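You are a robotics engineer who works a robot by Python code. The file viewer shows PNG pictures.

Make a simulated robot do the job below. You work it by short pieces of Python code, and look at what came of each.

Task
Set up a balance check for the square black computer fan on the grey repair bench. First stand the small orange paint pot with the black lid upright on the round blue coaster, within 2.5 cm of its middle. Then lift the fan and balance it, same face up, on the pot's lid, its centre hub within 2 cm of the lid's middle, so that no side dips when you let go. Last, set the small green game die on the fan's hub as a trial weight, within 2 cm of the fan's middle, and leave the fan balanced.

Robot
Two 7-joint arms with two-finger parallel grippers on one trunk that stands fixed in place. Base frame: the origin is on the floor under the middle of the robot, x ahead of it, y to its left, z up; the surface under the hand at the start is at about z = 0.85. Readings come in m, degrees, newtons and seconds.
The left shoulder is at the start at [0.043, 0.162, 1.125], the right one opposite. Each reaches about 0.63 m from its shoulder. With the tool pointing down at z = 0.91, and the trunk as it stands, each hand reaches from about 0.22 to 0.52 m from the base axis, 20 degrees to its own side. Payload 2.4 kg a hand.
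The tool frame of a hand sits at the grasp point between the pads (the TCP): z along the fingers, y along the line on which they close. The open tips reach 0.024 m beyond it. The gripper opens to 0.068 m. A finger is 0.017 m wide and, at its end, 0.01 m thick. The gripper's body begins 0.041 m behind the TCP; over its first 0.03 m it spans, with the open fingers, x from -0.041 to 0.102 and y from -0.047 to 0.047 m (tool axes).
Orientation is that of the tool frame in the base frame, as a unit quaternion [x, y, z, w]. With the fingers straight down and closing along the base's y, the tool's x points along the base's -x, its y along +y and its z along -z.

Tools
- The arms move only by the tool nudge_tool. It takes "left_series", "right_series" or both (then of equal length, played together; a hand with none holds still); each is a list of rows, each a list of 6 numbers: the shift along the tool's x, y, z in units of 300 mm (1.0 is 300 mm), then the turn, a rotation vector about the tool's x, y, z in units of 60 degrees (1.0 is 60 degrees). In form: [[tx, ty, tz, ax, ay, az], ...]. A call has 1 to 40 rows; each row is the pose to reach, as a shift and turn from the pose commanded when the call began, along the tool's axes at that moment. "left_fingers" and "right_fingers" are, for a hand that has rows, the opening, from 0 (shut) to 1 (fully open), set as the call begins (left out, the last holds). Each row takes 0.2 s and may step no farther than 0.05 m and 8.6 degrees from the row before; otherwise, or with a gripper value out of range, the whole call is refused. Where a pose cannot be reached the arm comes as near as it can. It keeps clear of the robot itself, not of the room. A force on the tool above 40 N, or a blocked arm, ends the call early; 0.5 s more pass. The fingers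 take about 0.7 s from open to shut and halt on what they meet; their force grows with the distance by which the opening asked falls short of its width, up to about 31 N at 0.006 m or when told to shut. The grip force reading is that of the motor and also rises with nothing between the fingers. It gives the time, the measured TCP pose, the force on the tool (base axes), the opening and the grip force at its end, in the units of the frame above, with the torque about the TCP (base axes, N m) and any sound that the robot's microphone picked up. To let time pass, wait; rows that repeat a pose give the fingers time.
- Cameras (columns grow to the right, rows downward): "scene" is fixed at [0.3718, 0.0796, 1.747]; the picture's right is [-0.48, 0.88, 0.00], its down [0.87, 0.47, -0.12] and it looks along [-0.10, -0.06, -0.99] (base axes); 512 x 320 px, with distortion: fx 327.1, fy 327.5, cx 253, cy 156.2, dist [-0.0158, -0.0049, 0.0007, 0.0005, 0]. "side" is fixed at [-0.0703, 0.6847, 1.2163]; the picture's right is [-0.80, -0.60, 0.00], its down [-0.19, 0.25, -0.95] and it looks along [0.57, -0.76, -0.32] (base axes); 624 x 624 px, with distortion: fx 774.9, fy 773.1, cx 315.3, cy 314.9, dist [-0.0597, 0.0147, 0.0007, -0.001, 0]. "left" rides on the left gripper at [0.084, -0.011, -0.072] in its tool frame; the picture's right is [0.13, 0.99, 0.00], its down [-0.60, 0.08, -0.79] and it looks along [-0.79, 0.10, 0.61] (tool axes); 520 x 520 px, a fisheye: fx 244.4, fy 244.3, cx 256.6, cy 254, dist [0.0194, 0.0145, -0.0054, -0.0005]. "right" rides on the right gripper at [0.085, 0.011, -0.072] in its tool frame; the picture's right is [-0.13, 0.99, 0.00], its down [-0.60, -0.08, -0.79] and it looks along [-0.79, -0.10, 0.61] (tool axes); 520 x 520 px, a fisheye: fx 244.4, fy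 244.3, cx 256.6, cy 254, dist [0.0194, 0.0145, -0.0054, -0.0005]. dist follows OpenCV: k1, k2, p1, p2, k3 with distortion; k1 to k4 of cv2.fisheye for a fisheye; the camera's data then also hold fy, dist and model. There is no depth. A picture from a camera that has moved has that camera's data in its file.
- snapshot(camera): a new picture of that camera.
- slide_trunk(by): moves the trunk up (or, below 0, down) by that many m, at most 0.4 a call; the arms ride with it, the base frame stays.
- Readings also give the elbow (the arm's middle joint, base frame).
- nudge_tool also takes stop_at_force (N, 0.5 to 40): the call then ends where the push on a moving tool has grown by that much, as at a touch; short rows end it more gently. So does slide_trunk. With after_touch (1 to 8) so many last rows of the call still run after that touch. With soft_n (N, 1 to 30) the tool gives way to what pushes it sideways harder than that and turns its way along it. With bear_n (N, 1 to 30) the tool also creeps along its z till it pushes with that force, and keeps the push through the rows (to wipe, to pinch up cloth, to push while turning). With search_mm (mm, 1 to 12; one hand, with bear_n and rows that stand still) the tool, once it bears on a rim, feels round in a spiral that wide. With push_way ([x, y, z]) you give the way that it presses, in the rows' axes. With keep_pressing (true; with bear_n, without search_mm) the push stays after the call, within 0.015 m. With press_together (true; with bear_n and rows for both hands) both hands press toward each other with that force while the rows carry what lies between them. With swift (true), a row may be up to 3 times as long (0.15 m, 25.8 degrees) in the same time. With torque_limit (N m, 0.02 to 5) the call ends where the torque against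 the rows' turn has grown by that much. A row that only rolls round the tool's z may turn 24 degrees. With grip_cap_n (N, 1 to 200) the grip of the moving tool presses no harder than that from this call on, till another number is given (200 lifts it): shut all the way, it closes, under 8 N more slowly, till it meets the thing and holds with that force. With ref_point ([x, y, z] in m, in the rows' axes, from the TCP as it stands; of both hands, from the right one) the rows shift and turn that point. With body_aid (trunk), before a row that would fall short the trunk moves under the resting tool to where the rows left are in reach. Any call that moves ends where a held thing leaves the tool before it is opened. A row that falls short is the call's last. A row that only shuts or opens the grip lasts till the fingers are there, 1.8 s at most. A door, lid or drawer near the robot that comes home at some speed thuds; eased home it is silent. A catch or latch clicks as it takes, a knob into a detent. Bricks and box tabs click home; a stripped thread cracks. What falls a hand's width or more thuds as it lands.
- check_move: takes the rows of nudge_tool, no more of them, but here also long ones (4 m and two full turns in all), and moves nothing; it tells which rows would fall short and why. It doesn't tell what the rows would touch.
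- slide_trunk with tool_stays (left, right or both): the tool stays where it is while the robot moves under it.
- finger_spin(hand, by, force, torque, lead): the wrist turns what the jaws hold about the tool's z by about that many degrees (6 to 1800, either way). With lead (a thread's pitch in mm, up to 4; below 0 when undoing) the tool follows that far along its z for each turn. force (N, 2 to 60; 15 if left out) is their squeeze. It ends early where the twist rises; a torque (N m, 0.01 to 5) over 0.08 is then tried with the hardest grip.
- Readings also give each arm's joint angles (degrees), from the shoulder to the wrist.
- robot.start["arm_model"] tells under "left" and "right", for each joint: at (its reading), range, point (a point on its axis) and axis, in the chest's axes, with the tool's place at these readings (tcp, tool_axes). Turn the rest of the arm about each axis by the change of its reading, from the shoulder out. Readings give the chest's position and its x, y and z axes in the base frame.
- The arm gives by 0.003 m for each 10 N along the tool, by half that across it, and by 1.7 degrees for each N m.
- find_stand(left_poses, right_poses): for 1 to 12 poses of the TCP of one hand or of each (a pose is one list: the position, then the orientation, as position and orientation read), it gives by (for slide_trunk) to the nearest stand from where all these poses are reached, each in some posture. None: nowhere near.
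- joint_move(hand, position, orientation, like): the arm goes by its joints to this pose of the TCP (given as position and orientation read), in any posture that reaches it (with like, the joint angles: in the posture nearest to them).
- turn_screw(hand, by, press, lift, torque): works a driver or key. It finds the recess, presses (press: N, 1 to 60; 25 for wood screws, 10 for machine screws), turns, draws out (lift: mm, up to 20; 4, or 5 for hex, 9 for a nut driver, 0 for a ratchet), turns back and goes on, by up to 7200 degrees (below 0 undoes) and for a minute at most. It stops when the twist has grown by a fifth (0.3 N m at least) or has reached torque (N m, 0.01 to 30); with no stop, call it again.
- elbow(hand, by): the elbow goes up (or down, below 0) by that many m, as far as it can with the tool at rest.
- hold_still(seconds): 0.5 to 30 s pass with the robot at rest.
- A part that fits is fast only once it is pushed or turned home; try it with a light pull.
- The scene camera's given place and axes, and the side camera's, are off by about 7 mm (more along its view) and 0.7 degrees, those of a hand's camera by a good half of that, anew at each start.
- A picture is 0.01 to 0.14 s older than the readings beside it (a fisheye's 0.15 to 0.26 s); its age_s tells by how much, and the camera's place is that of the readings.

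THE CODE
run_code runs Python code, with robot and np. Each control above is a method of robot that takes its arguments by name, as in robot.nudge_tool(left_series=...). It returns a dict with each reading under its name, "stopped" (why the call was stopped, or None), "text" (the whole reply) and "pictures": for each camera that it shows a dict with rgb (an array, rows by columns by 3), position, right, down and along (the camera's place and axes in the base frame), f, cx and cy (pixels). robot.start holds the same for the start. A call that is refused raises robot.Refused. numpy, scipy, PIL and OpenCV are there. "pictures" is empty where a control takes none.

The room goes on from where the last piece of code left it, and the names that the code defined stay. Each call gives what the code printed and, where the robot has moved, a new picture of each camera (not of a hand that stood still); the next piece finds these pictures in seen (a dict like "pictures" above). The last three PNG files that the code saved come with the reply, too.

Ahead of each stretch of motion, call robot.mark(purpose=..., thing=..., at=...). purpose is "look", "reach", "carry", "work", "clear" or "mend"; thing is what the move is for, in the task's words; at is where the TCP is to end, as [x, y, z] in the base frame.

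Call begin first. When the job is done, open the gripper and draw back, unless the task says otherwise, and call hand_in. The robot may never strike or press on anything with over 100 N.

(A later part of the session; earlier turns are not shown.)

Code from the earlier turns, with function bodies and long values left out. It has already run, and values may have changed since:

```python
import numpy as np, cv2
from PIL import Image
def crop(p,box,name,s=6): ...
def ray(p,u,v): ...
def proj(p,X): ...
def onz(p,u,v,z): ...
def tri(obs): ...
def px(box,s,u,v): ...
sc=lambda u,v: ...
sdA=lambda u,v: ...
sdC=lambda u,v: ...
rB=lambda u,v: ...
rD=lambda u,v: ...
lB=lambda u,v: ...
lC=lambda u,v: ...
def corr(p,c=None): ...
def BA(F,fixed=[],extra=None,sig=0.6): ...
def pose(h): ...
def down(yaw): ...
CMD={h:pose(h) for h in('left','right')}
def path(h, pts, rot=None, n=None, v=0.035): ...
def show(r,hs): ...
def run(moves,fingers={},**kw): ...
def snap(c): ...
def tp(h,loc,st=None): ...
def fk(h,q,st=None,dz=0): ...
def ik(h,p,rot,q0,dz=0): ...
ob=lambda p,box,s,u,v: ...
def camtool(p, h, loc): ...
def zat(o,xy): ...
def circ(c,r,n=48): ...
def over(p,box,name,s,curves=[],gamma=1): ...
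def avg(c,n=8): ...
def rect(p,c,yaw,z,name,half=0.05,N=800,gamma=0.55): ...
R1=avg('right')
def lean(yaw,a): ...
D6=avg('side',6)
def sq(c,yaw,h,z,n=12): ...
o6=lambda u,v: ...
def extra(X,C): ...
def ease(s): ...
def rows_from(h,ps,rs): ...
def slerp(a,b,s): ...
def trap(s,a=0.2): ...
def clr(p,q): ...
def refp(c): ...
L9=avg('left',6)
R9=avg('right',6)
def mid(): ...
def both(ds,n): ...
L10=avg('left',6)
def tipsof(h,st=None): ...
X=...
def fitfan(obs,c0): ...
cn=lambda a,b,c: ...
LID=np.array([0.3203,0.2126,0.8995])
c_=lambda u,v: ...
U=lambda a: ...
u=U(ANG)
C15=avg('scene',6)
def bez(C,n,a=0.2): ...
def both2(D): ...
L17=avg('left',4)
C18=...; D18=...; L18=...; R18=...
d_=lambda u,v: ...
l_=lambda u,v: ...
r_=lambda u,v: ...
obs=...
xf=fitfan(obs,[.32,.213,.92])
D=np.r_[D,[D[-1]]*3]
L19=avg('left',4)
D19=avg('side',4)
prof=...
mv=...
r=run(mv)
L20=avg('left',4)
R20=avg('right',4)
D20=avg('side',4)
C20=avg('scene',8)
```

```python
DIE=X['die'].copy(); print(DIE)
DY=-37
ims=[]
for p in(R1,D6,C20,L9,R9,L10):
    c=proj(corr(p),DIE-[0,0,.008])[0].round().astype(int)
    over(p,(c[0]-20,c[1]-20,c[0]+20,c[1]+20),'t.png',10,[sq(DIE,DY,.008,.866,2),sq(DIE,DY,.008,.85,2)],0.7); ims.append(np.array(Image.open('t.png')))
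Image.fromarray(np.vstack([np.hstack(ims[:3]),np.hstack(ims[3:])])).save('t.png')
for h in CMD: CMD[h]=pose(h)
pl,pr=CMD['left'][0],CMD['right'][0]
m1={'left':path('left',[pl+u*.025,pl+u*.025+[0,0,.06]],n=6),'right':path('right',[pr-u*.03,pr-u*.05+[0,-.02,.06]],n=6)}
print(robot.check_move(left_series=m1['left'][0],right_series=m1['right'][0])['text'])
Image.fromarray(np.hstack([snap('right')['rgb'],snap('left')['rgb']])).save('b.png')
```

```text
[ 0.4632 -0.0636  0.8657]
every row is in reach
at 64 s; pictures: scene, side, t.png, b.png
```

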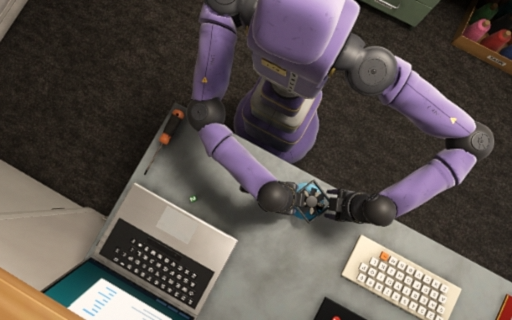

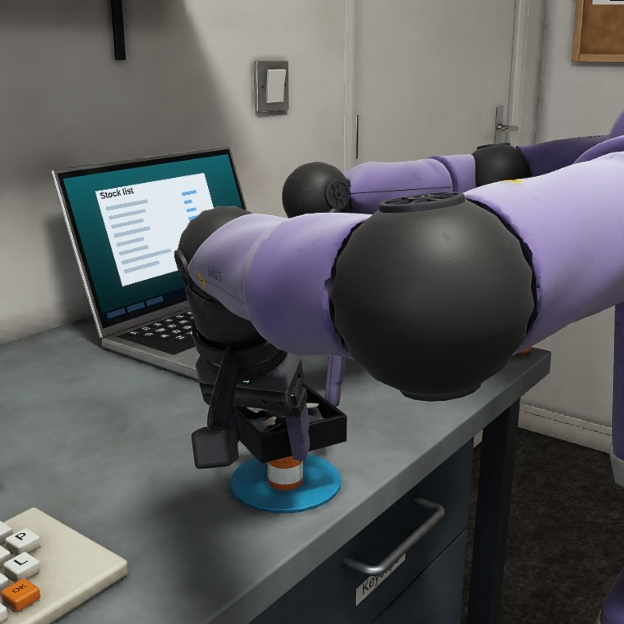

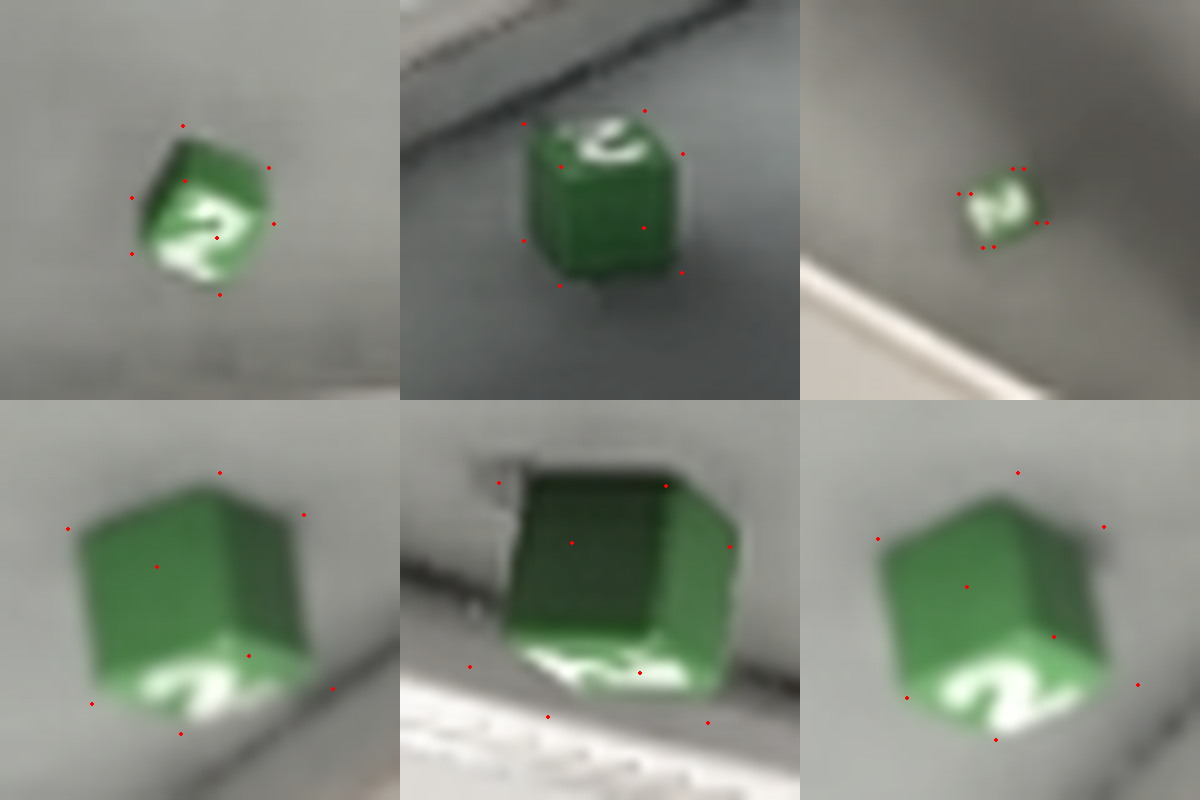

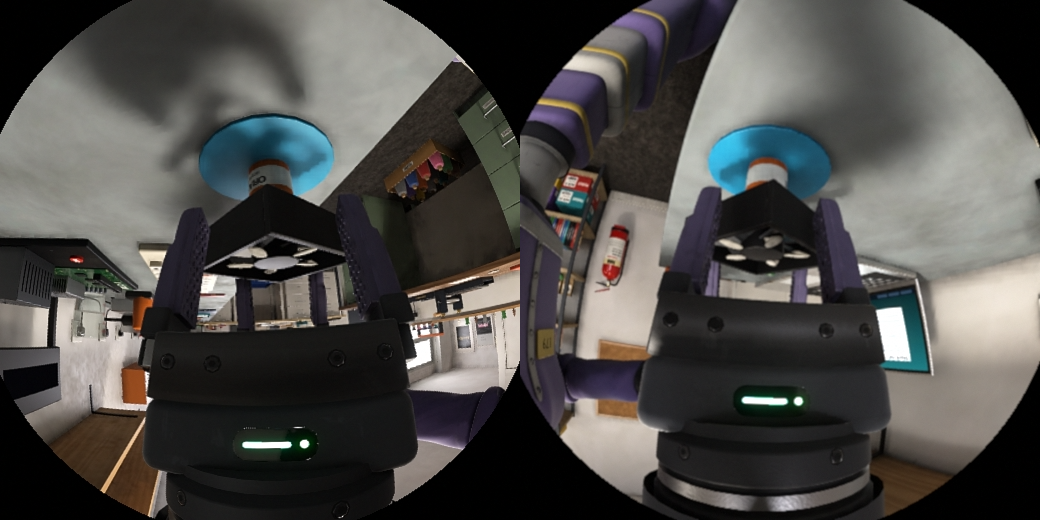

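```python
robot.mark(purpose='clear',thing='square black computer fan',at=list(m1['left'][1][0]))
r=run(m1,{'left':0.9,'right':1.0})
RD=lean(DY,14); zt=RD.apply([0,0,1])
GD=np.array([DIE[0],DIE[1],0.8585])-zt*0.0195     # TCP at the grasp
HV=GD-zt*0.045; print(GD,HV,GD+RD.apply([.0085,0,.024]))
if not r['stopped']:
    pl,pr=CMD['left'][0],CMD['right'][0]
    ml=path('left',[pl+[.05,-.1,.03],GD-zt*.13,HV],RD,n=15)
    mr=path('right',[pr+[0,-.15,.04],[0.33,-0.27,1.05]],down(40),n=15)
    ck=robot.check_move(left_series=ml[0],right_series=mr[0])['text']; print(ck)
    sep=[np.linalg.norm(pl+CMD['left'][1].apply(np.array(a[:3])*.3)-pr-CMD['right'][1].apply(np.array(b[:3])*.3)) for a,b in zip(ml[0],mr[0])]; print(np.array(sep))
    if 'every row' in ck and min(sep)>.16:
        robot.mark(purpose='reach',thing='small green game die',at=list(HV))
        r=run({'left':ml,'right':mr},{'left':0.5})
        L21=avg('left',4); D21=avg('side',4)
        over(L21,(190,120,310,240),'a.png',8,[sq(DIE,DY,.0075,.865,2),sq(DIE,DY,.0075,.85,2)],0.7)
        over(D21,(195,350,375,520),'b.png',6,[],0.5)
```

```text
stopped: None t 65.9
left position=[0.2922, 0.2857, 0.9931] orientation=[0.557, 0.812, -0.1, 0.14] wrist_force=[0.2, -0.4, -0.5] moment=[0.01, 0.0, 0.01] finger_gap=0.0608 grip_force=0.1 joint angles=[77.0, 93.0, -66.9, 117.0, 107.2, -80.0, -45.5]
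right position=[0.3555, 0.0967, 0.9934] orientation=[0.81, -0.561, -0.144, -0.092] wrist_force=[0.7, 0.7, -0.7] moment=[0.02, -0.01, 0.01] finger_gap=0.068 grip_force=0.0 joint angles=[89.3, 4.9, -76.1, 79.2, 93.8, -86.5, -37.0]
[ 0.4595 -0.0608  0.8774] [ 0.4508 -0.0542  0.9211] [ 0.4575 -0.0593  0.8521]
every row is in reach
[0.1989 0.1973 0.1949 0.1923 0.1902 0.1896 0.1911 0.1952 0.2024 0.2126
 0.2257 0.2413 0.2583 0.2729 0.2789]
stopped: None t 70.0
left position=[0.4498, -0.0544, 0.9199] orientation=[0.318, 0.94, -0.038, 0.115] wrist_force=[0.6, 0.1, 0.1] moment=[0.01, 0.03, 0.0] finger_gap=0.0336 grip_force=0.0 joint angles=[82.4, 2.9, -79.8, 63.5, 68.8, -79.6, 22.2]
right position=[0.3305, -0.2706, 1.0484] orientation=[-0.342, 0.94, 0.003, -0.001] wrist_force=[0.3, 0.6, 0.5] moment=[-0.02, 0.02, -0.06] finger_gap=0.068 grip_force=0.1 joint angles=[95.8, 70.0, -69.6, 107.5, 96.8, -109.6, -1.2]
at 70 s; pictures: scene, right, left, side, a.png, b.png
```

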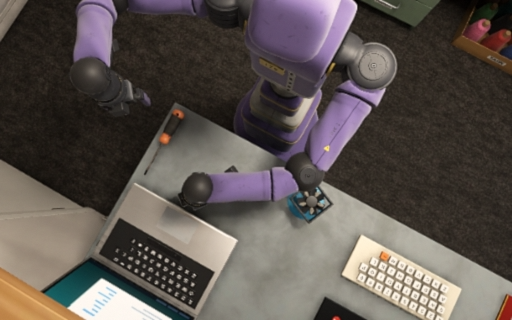

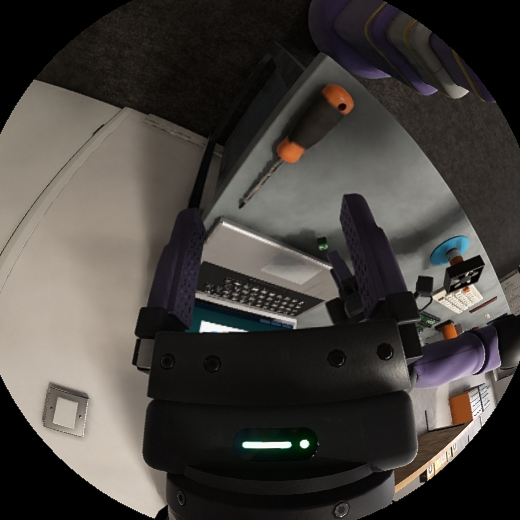

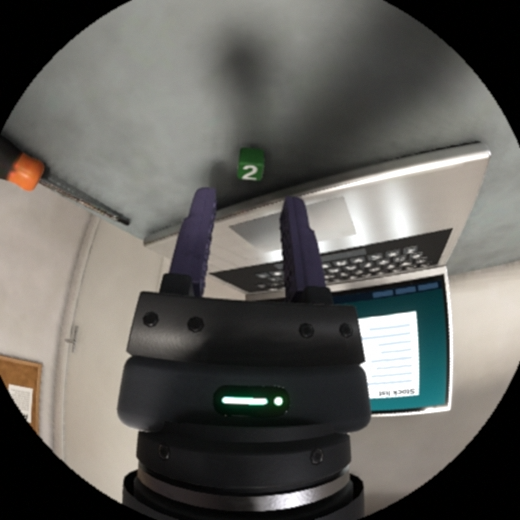

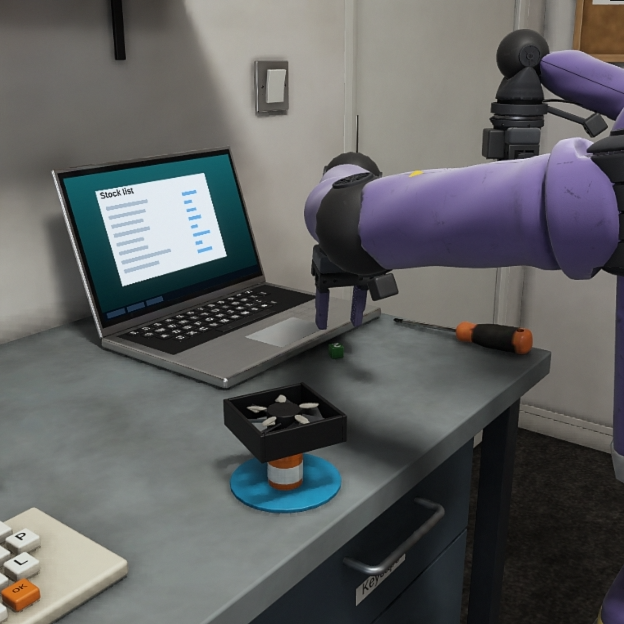

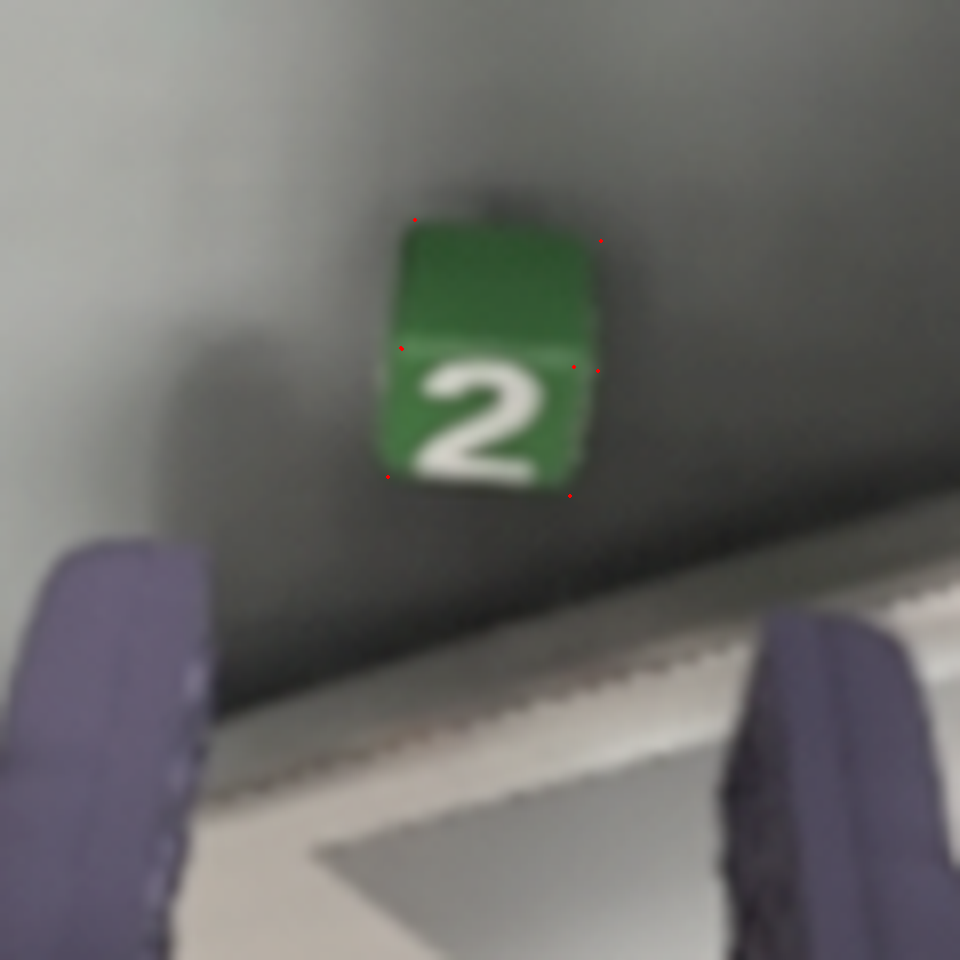

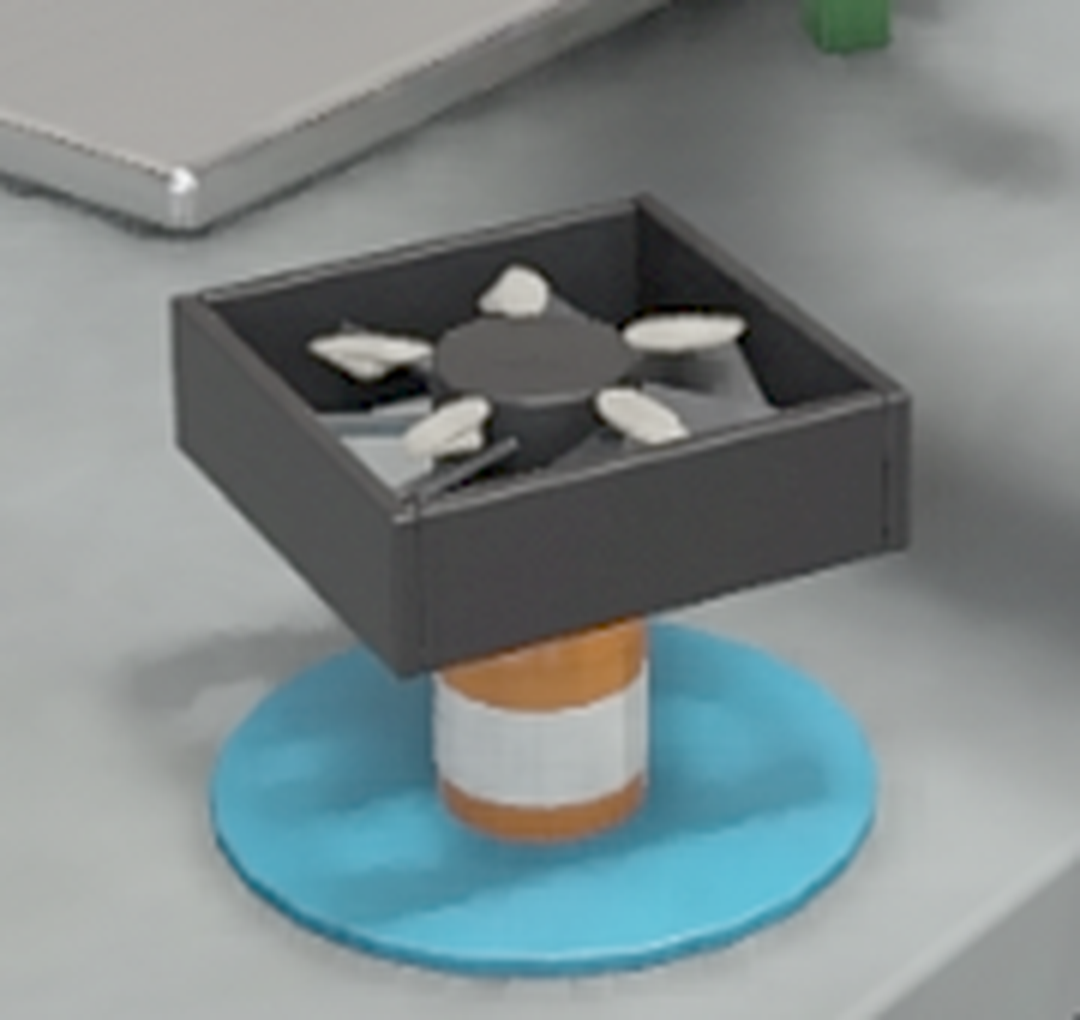

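```python
d_=lambda u,v:ob(D21,(195,350),6,u,v)
xf=fitfan([(cn(1,1,1),d_(169,298)),(cn(1,1,-1),d_(176,444)),(cn(-1,1,-1),d_(401,682)),(cn(-1,1,1),d_(395,521)),(cn(-1,-1,1),d_(913,392)),(cn(-1,-1,-1),d_(908,547)),(cn(1,-1,1),d_(645,189)),([0,0,.0103],d_(535,358)),([0,0,.0103],ob(C20,(280,175),12,378,320))],[.32,.213,.912])
pm=(pose('left')[0]+camtool(L21,'left',[0,0,0]))/2; print(pm,CMD['left'][0])
CMD['left']=(pm,RD)
tgt=GD+[-.0002,-.0005,.002]
robot.mark(purpose='reach',thing='small green game die',at=list(tgt))
r=run({'left':path('left',[tgt],n=5)})
if not r['stopped'] and np.linalg.norm(pose('left')[0]-tgt)<.003:
    r=run({'left':path('left',[tgt],n=3)},{'left':0},grip_cap_n=10)
    L22=avg('left',4); GP=(pose('left')[0]+camtool(L22,'left',[0,0,0]))/2; print(GP)
    over(L22,(190,150,310,270),'a.png',8,[sq(DIE,DY,.0075,.865,2),sq(DIE,DY,.0075,.85,2)],0.7)
```

```text
fan [  0.3199   0.2132   0.9133 -24.0673  -0.4483  -0.1201] res [-0.1 -0.3 -0.1  0.2  0.   0.1  0.3  0.1 -0.2  0.1  0.2 -0.1  0.4  0.2
 -0.5 -0.4 -0.1 -0.1]
[ 0.4498 -0.0543  0.9201] [ 0.4508 -0.0542  0.9211]
stopped: None t 71.3
left position=[0.4607, -0.062, 0.8799] orientation=[0.318, 0.94, -0.038, 0.115] wrist_force=[-0.2, -1.4, -0.1] moment=[0.0, -0.01, 0.0] finger_gap=0.0336 grip_force=0.2 joint angles=[78.4, -3.0, -81.0, 50.6, 66.8, -73.2, 16.0]
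stopped: None t 73.5
left position=[0.4609, -0.0616, 0.8796] orientation=[0.314, 0.942, -0.037, 0.112] wrist_force=[0.1, 0.5, -0.1] moment=[0.02, -0.02, -0.02] finger_gap=0.0151 grip_force=8.8 joint angles=[78.3, -3.2, -80.8, 50.0, 66.8, -73.4, 16.2]
[ 0.4609 -0.0615  0.8797]
at 74 s; pictures: scene, left, side, a.png
```

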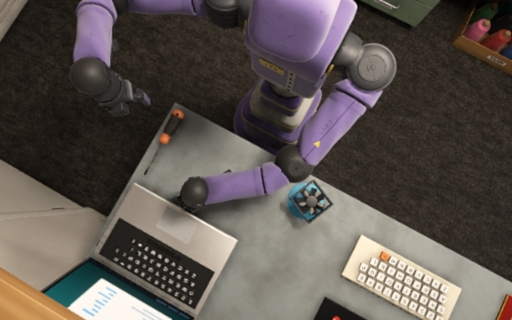

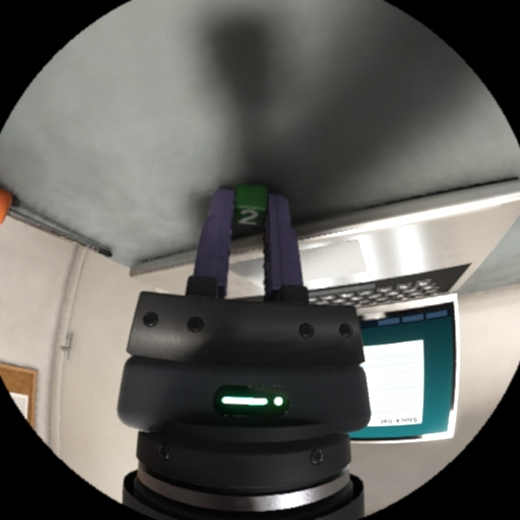

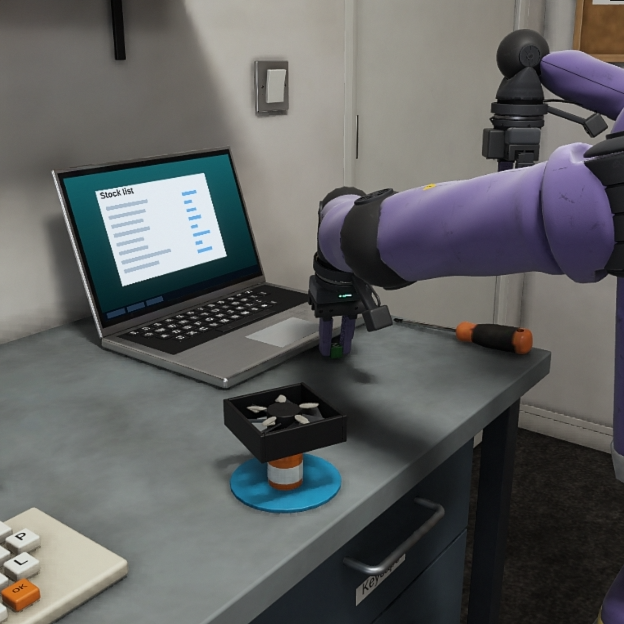

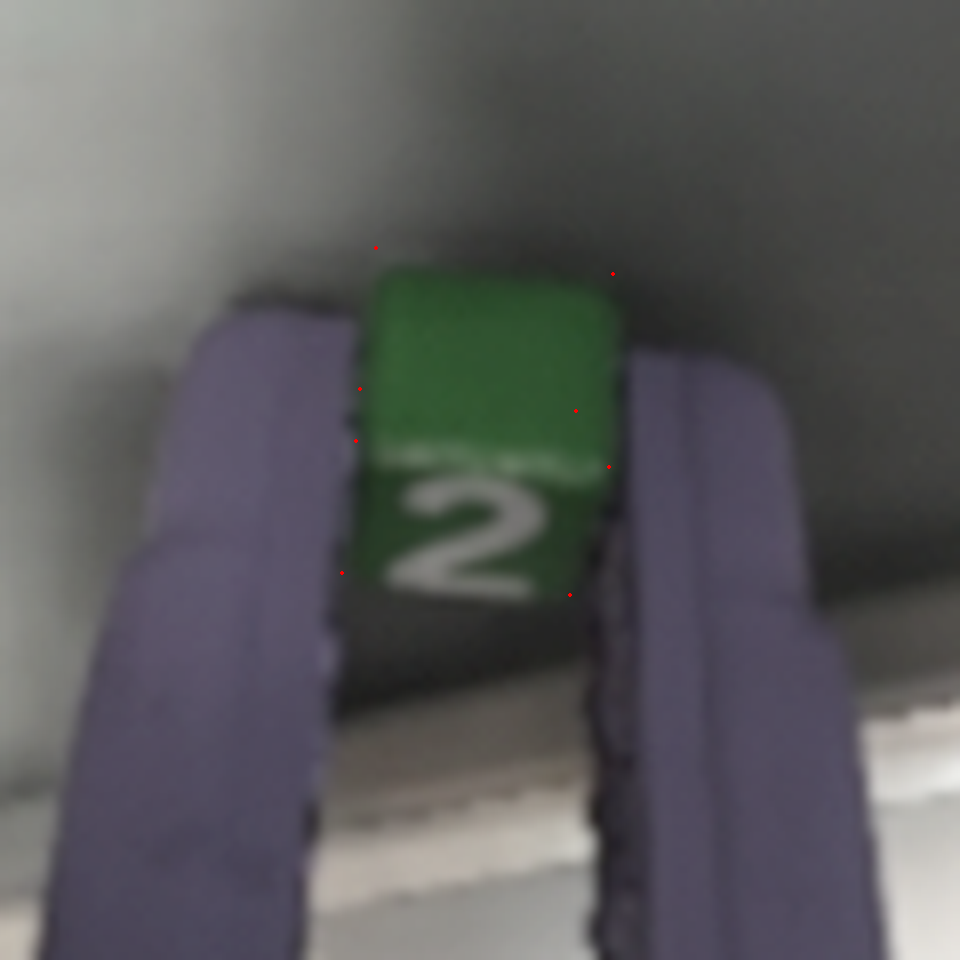

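```python
FANC=xf[:3].copy(); p0=CMD['left'][0]
d=np.r_[FANC[:2]-[.4642,-.0640],0.0875]
ml=path('left',[p0+[0,0,.13],p0+d*[1,1,0]+[0,0,.165],p0+d],n=15)
ck=robot.check_move(left_series=ml[0])['text']; print(ck)
if 'every row' in ck:
    robot.mark(purpose='carry',thing='small green game die',at=list(GP+d))
    r=run({'left':ml}); print(GP+d)
    L23=avg('left',4); D23=avg('side',4); print(camtool(L23,'left',[0,0,0]))
    over(L23,(160,100,340,270),'a.png',6,[circ(FANC+[0,0,.0103],.0144)],0.6)
    over(D23,(195,350,375,520),'b.png',6,[sq(FANC,DY,.0075,.9375,2),sq(FANC,DY,.0075,.9525,2)],0.5)
```

```text
every row is in reach
stopped: stopped in row 7 (left hand): the held thing left the tool; the commanded pose is now the measured one t 75.7
left position=[0.4116, 0.0323, 0.9862] orientation=[0.314, 0.942, -0.035, 0.116] wrist_force=[-0.3, -0.1, -0.1] moment=[-0.03, 0.05, 0.02] finger_gap=0.0 grip_force=24.1 joint angles=[88.1, 26.7, -75.4, 95.6, 77.1, -89.8, 29.8]
[0.3166 0.2157 0.9672]
[0.4116 0.0342 0.987 ]
at 76 s; pictures: scene, left, side, a.png, b.png
```

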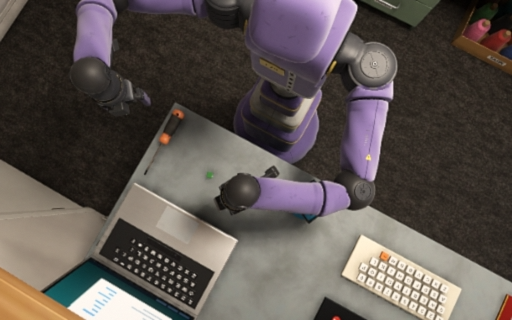

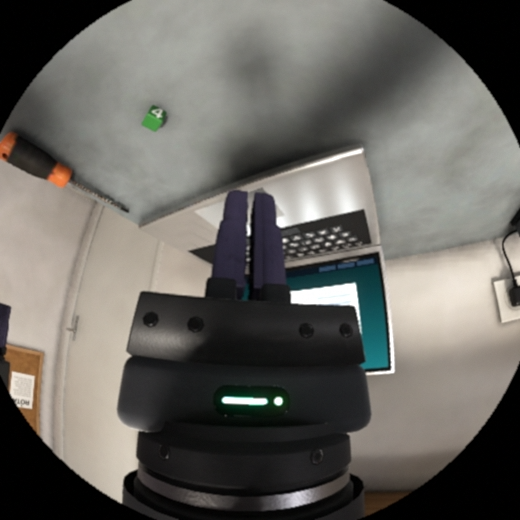

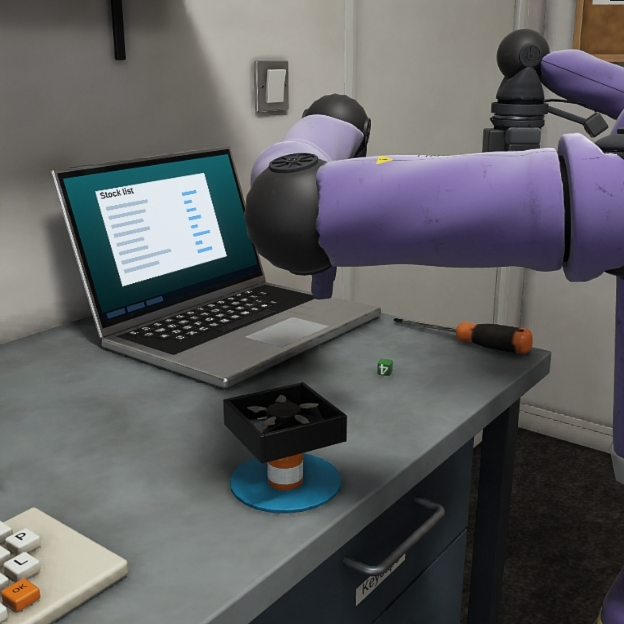

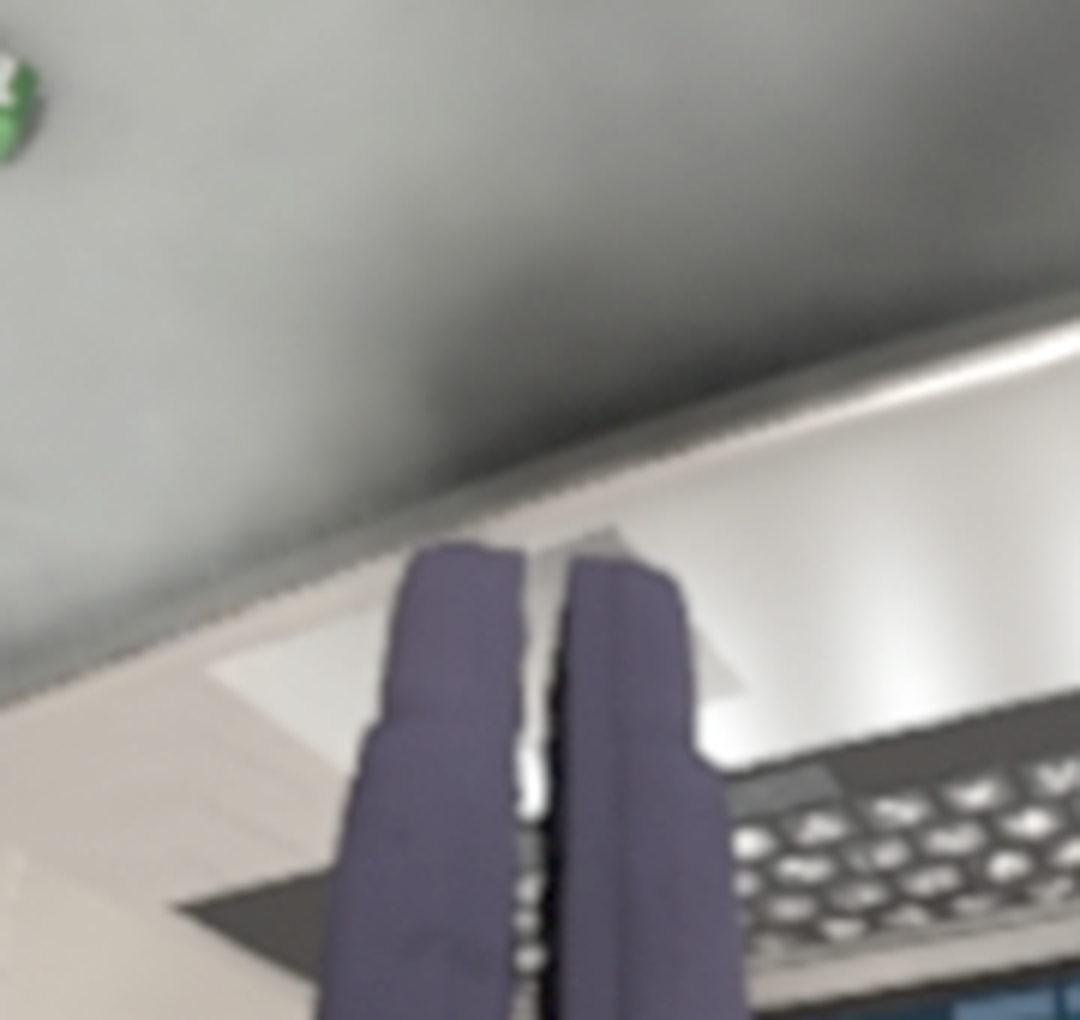

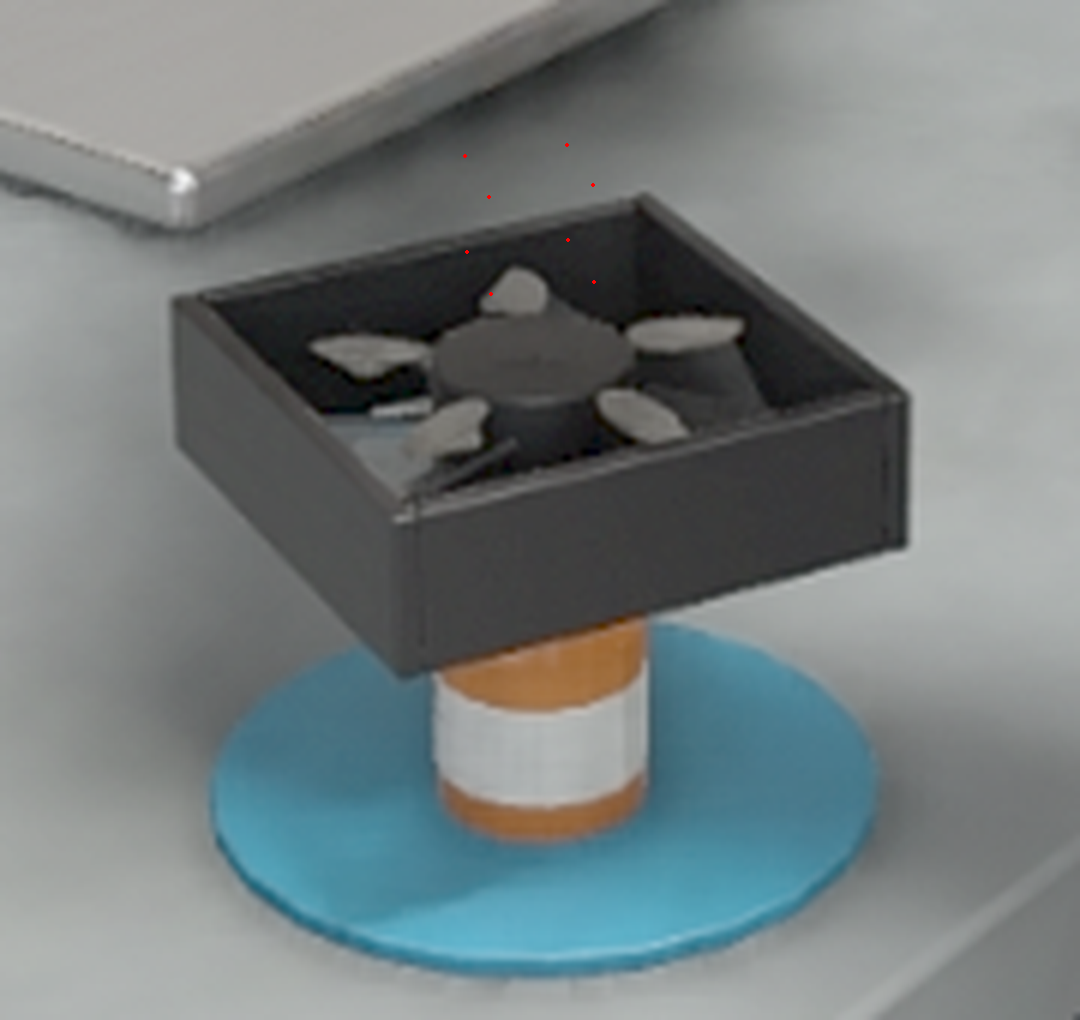

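```python
print(r['text'])
L23=avg('left',6); D23=avg('side',6); R23=avg('right',6); C23=avg('scene',8)
def blob(p,c,rad=22):
    a=p['rgb'].astype(float); x0,y0=int(c[0]-rad),int(c[1]-rad); a=a[y0:y0+2*rad,x0:x0+2*rad]
    m=((a[...,1]>1.25*a[...,0])&(a[...,1]>1.25*a[...,2])&(a[...,1]>25)).astype(np.uint8)
    hull=cv2.convexHull(cv2.findNonZero(m)); M=cv2.moments(hull); return x0+M['m10']/M['m00'],y0+M['m01']/M['m00']
o=[(corr(p),)+blob(p,c) for p,c in[(L23,(154,118)),(D23,(385,367)),(C23,(210,175))]]
DC,e=tri(o); print(DC,e,[onz(*a,.8577) for a in o])
rect(L23,DC,0,.8655,'a.png',half=.025,N=500,gamma=.7); rect(C23,DC,0,.8655,'b.png',half=.025,N=500,gamma=.7)
over(D23,(365,347,405,387),'c.png',12,[],0.6)
```

```text
time: 75.7
left_position: [0.4116, 0.0323, 0.9862]
left_orientation: [0.314, 0.942, -0.035, 0.116]
left_wrist_force: [-0.3, -0.1, -0.1]
left_moment: [-0.03, 0.05, 0.02]
left_finger_gap: 0.0
left_grip_force: 24.1
left_joint angles: [88.1, 26.7, -75.4, 95.6, 77.1, -89.8, 29.8]
left_elbow: [0.2651, 0.2466, 1.1056]
right_position: [0.33, -0.2705, 1.0486]
right_orientation: [-0.342, 0.94, 0.003, 0.0]
right_wrist_force: [0.3, -0.3, 0.3]
right_moment: [-0.01, -0.03, 0.0]
right_finger_gap: 0.068
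right_grip_force: 0.0
right_joint angles: [97.8, 70.3, -71.9, 107.4, 97.4, -109.1, -1.4]
right_elbow: [0.1451, -0.3779, 1.141]
left joints allow a turn about the tool's z of: [200.0, -150.0]
trunk travel left (down, up): [-0.342, 0.507]
chest position: [0.0277, -0.0011, 1.1294]
chest axes: [[0.9955, 0.0001, -0.0951], [0.0, 1.0, 0.0012], [0.0951, -0.0012, 0.9955]]
stopped in row 7 (left hand): the held thing left the tool; the commanded pose is now the measured one
[ 0.3851 -0.0554  0.8576] [np.float64(0.0006491639669837638), np.float64(0.00020640270244325328), np.float64(0.0006020443087993474)] [array([ 0.3854, -0.0546,  0.8577]), array([ 0.3853, -0.0556,  0.8577]), array([ 0.3847, -0.0558,  0.8577])]
at 76 s; pictures: a.png, b.png, c.png
```

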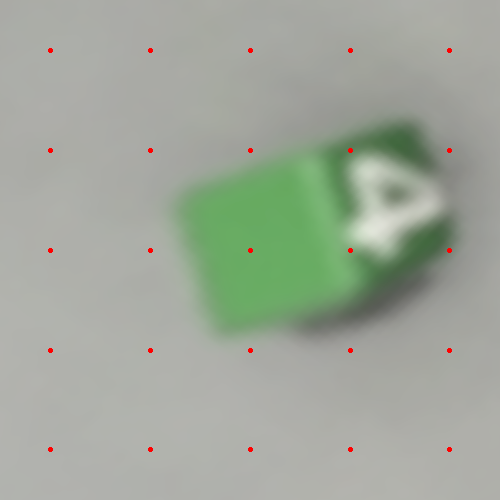

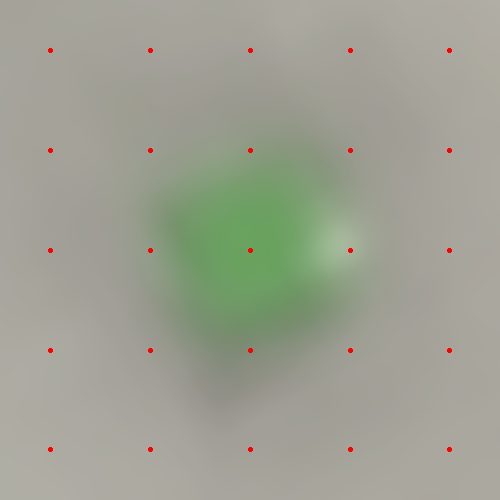

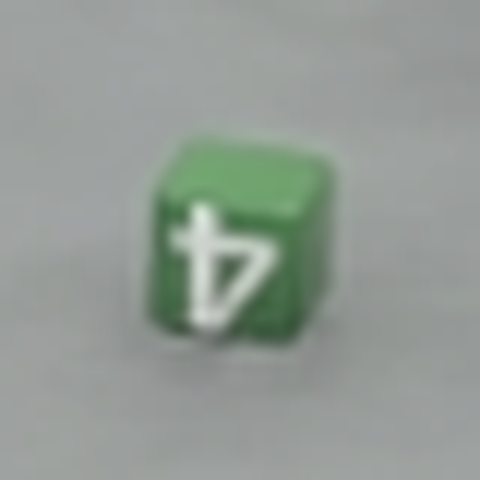

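```python
DY=-70.8; RD=down(DY)
CMD['left']=((pose('left')[0]+camtool(L23,'left',[0,0,0]))/2,pose('left')[1])
tgt=np.array([DC[0],DC[1],0.8785])
ml=path('left',[[DC[0],DC[1],.98],[DC[0],DC[1],.94],tgt],RD,n=11)
# finish the turn before the fingers come down around the die
rows=np.array(ml[0]); rows[:,3:]=np.outer(ease(np.arange(1,12)/8),rows[-1,3:]); ml=(rows.tolist(),ml[1])
ck=robot.check_move(left_series=ml[0])['text']; print(ck)
if 'every row' in ck:
    robot.mark(purpose='mend',thing='small green game die',at=list(tgt))
    r=run({'left':ml},{'left':0.5})
    L24=avg('left',4); D24=avg('side',4); R24=avg('right',4); print(tgt,camtool(L24,'left',[0,0,0]))
    over(L24,(190,150,310,270),'a.png',8,[sq(DC,DY,.0077,.8654,2),sq(DC,DY,.0077,.85,2),tipsof('left')],0.7)
    over(D24,(345,320,425,395),'b.png',10,[],0.6)
```

```text
every row is in reach
stopped: None t 78.2
left position=[0.3844, -0.0577, 0.8796] orientation=[0.579, 0.815, -0.002, 0.002] wrist_force=[-0.3, 0.1, -0.9] moment=[-0.01, -0.02, 0.0] finger_gap=0.0338 grip_force=0.0 joint angles=[79.5, 1.0, -86.7, 69.0, 74.2, -86.8, -2.9]
[ 0.3851 -0.0554  0.8785] [ 0.3847 -0.0568  0.879 ]
at 78 s; pictures: scene, left, side, a.png, b.png
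```

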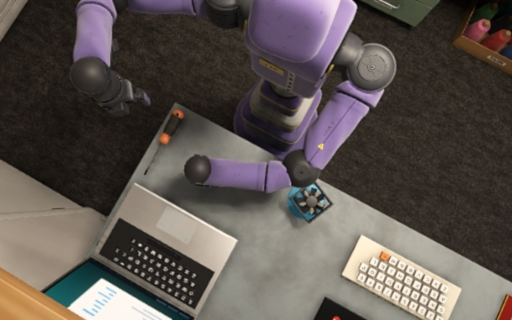

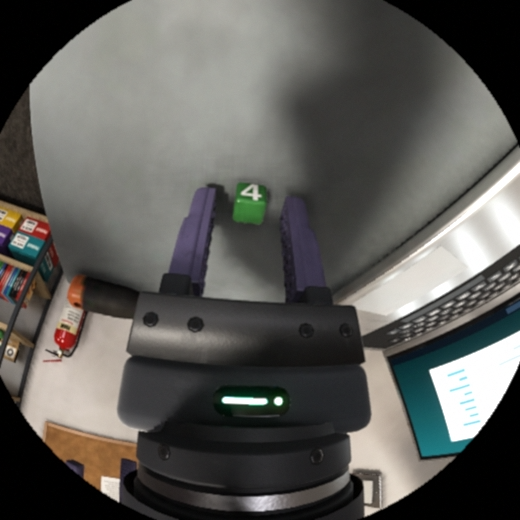

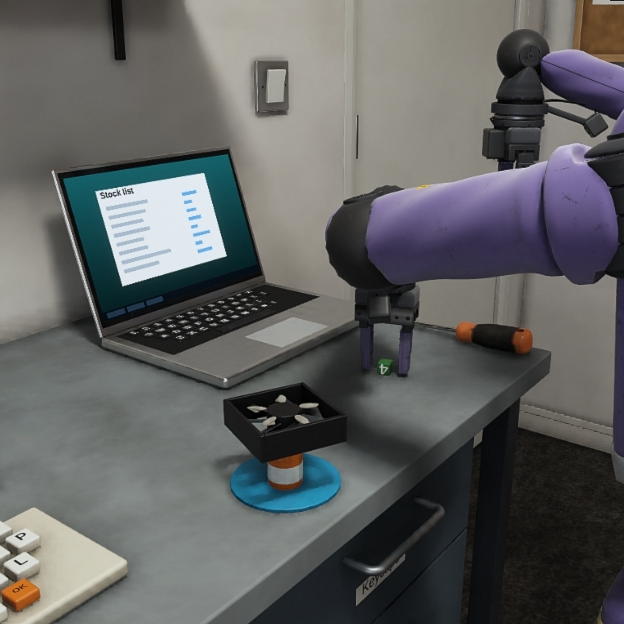

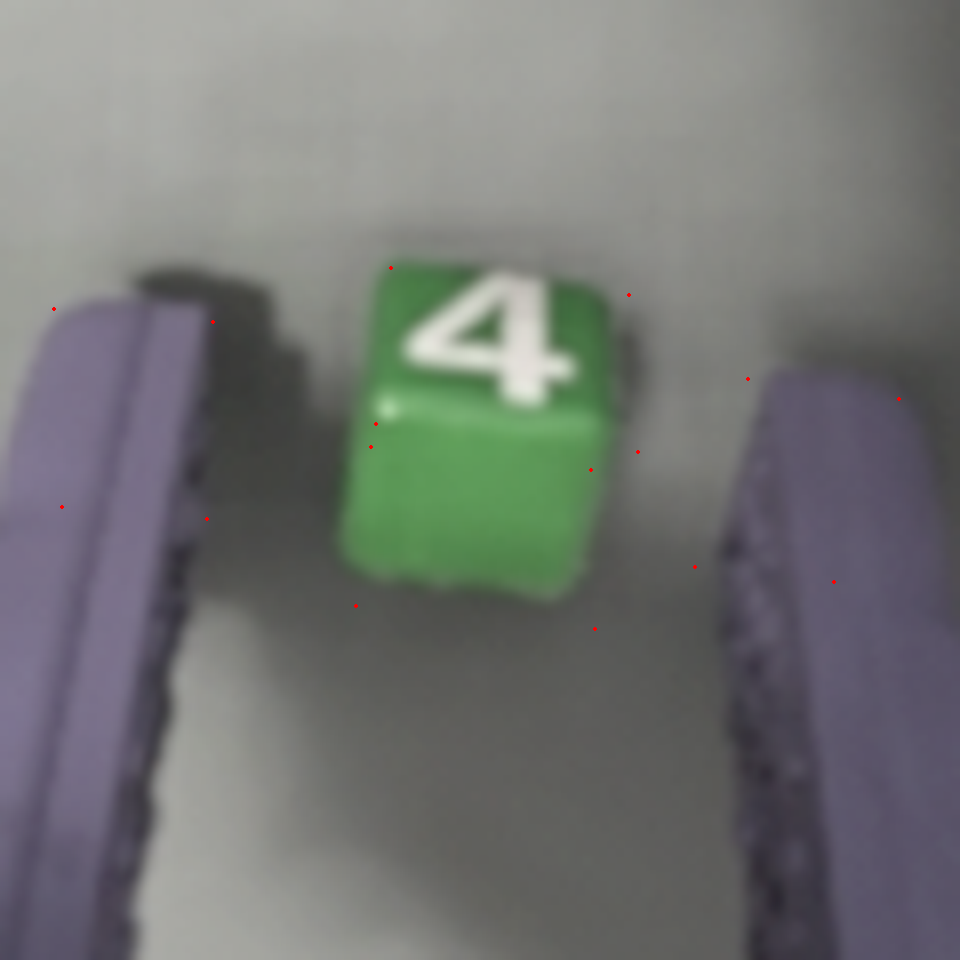

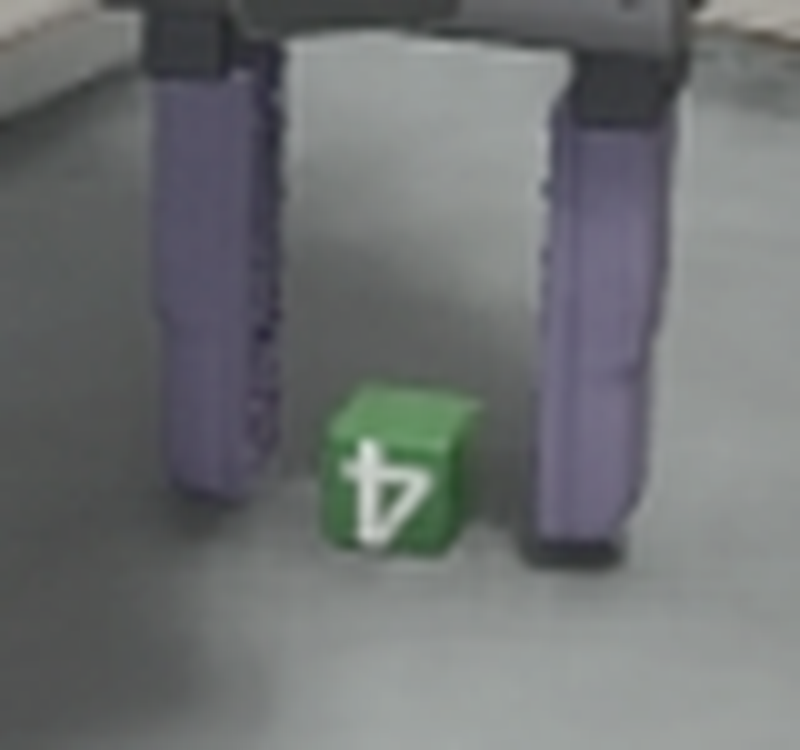

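```python
tgt=CMD['left'][0]+RD.apply([.0027,.0005,.002])
robot.mark(purpose='reach',thing='small green game die',at=list(tgt))
m=path('left',[tgt],n=1); m=(m[0]*4,m[1])
r=run({'left':m},{'left':0},grip_cap_n=25)
L25=avg('left',4); D25=avg('side',4); GP=(pose('left')[0]+camtool(L25,'left',[0,0,0]))/2; print(GP,r.get('left_mean force'))
over(L25,(190,150,310,270),'a.png',8,[],0.7)
over(D25,(345,320,425,395),'b.png',10,[],0.6)
```

```text
stopped: None t 79.1
left position=[0.3839, -0.0547, 0.876] orientation=[0.579, 0.815, -0.002, -0.001] wrist_force=[0.5, -0.1, -0.7] moment=[-0.01, -0.01, -0.01] finger_gap=0.0152 grip_force=15.7 joint angles=[79.3, 1.4, -86.8, 69.3, 74.1, -86.8, -2.9]
[ 0.3843 -0.0545  0.8765] [0.08, 0.12, -0.49]
at 79 s; pictures: scene, left, side, a.png, b.png
```

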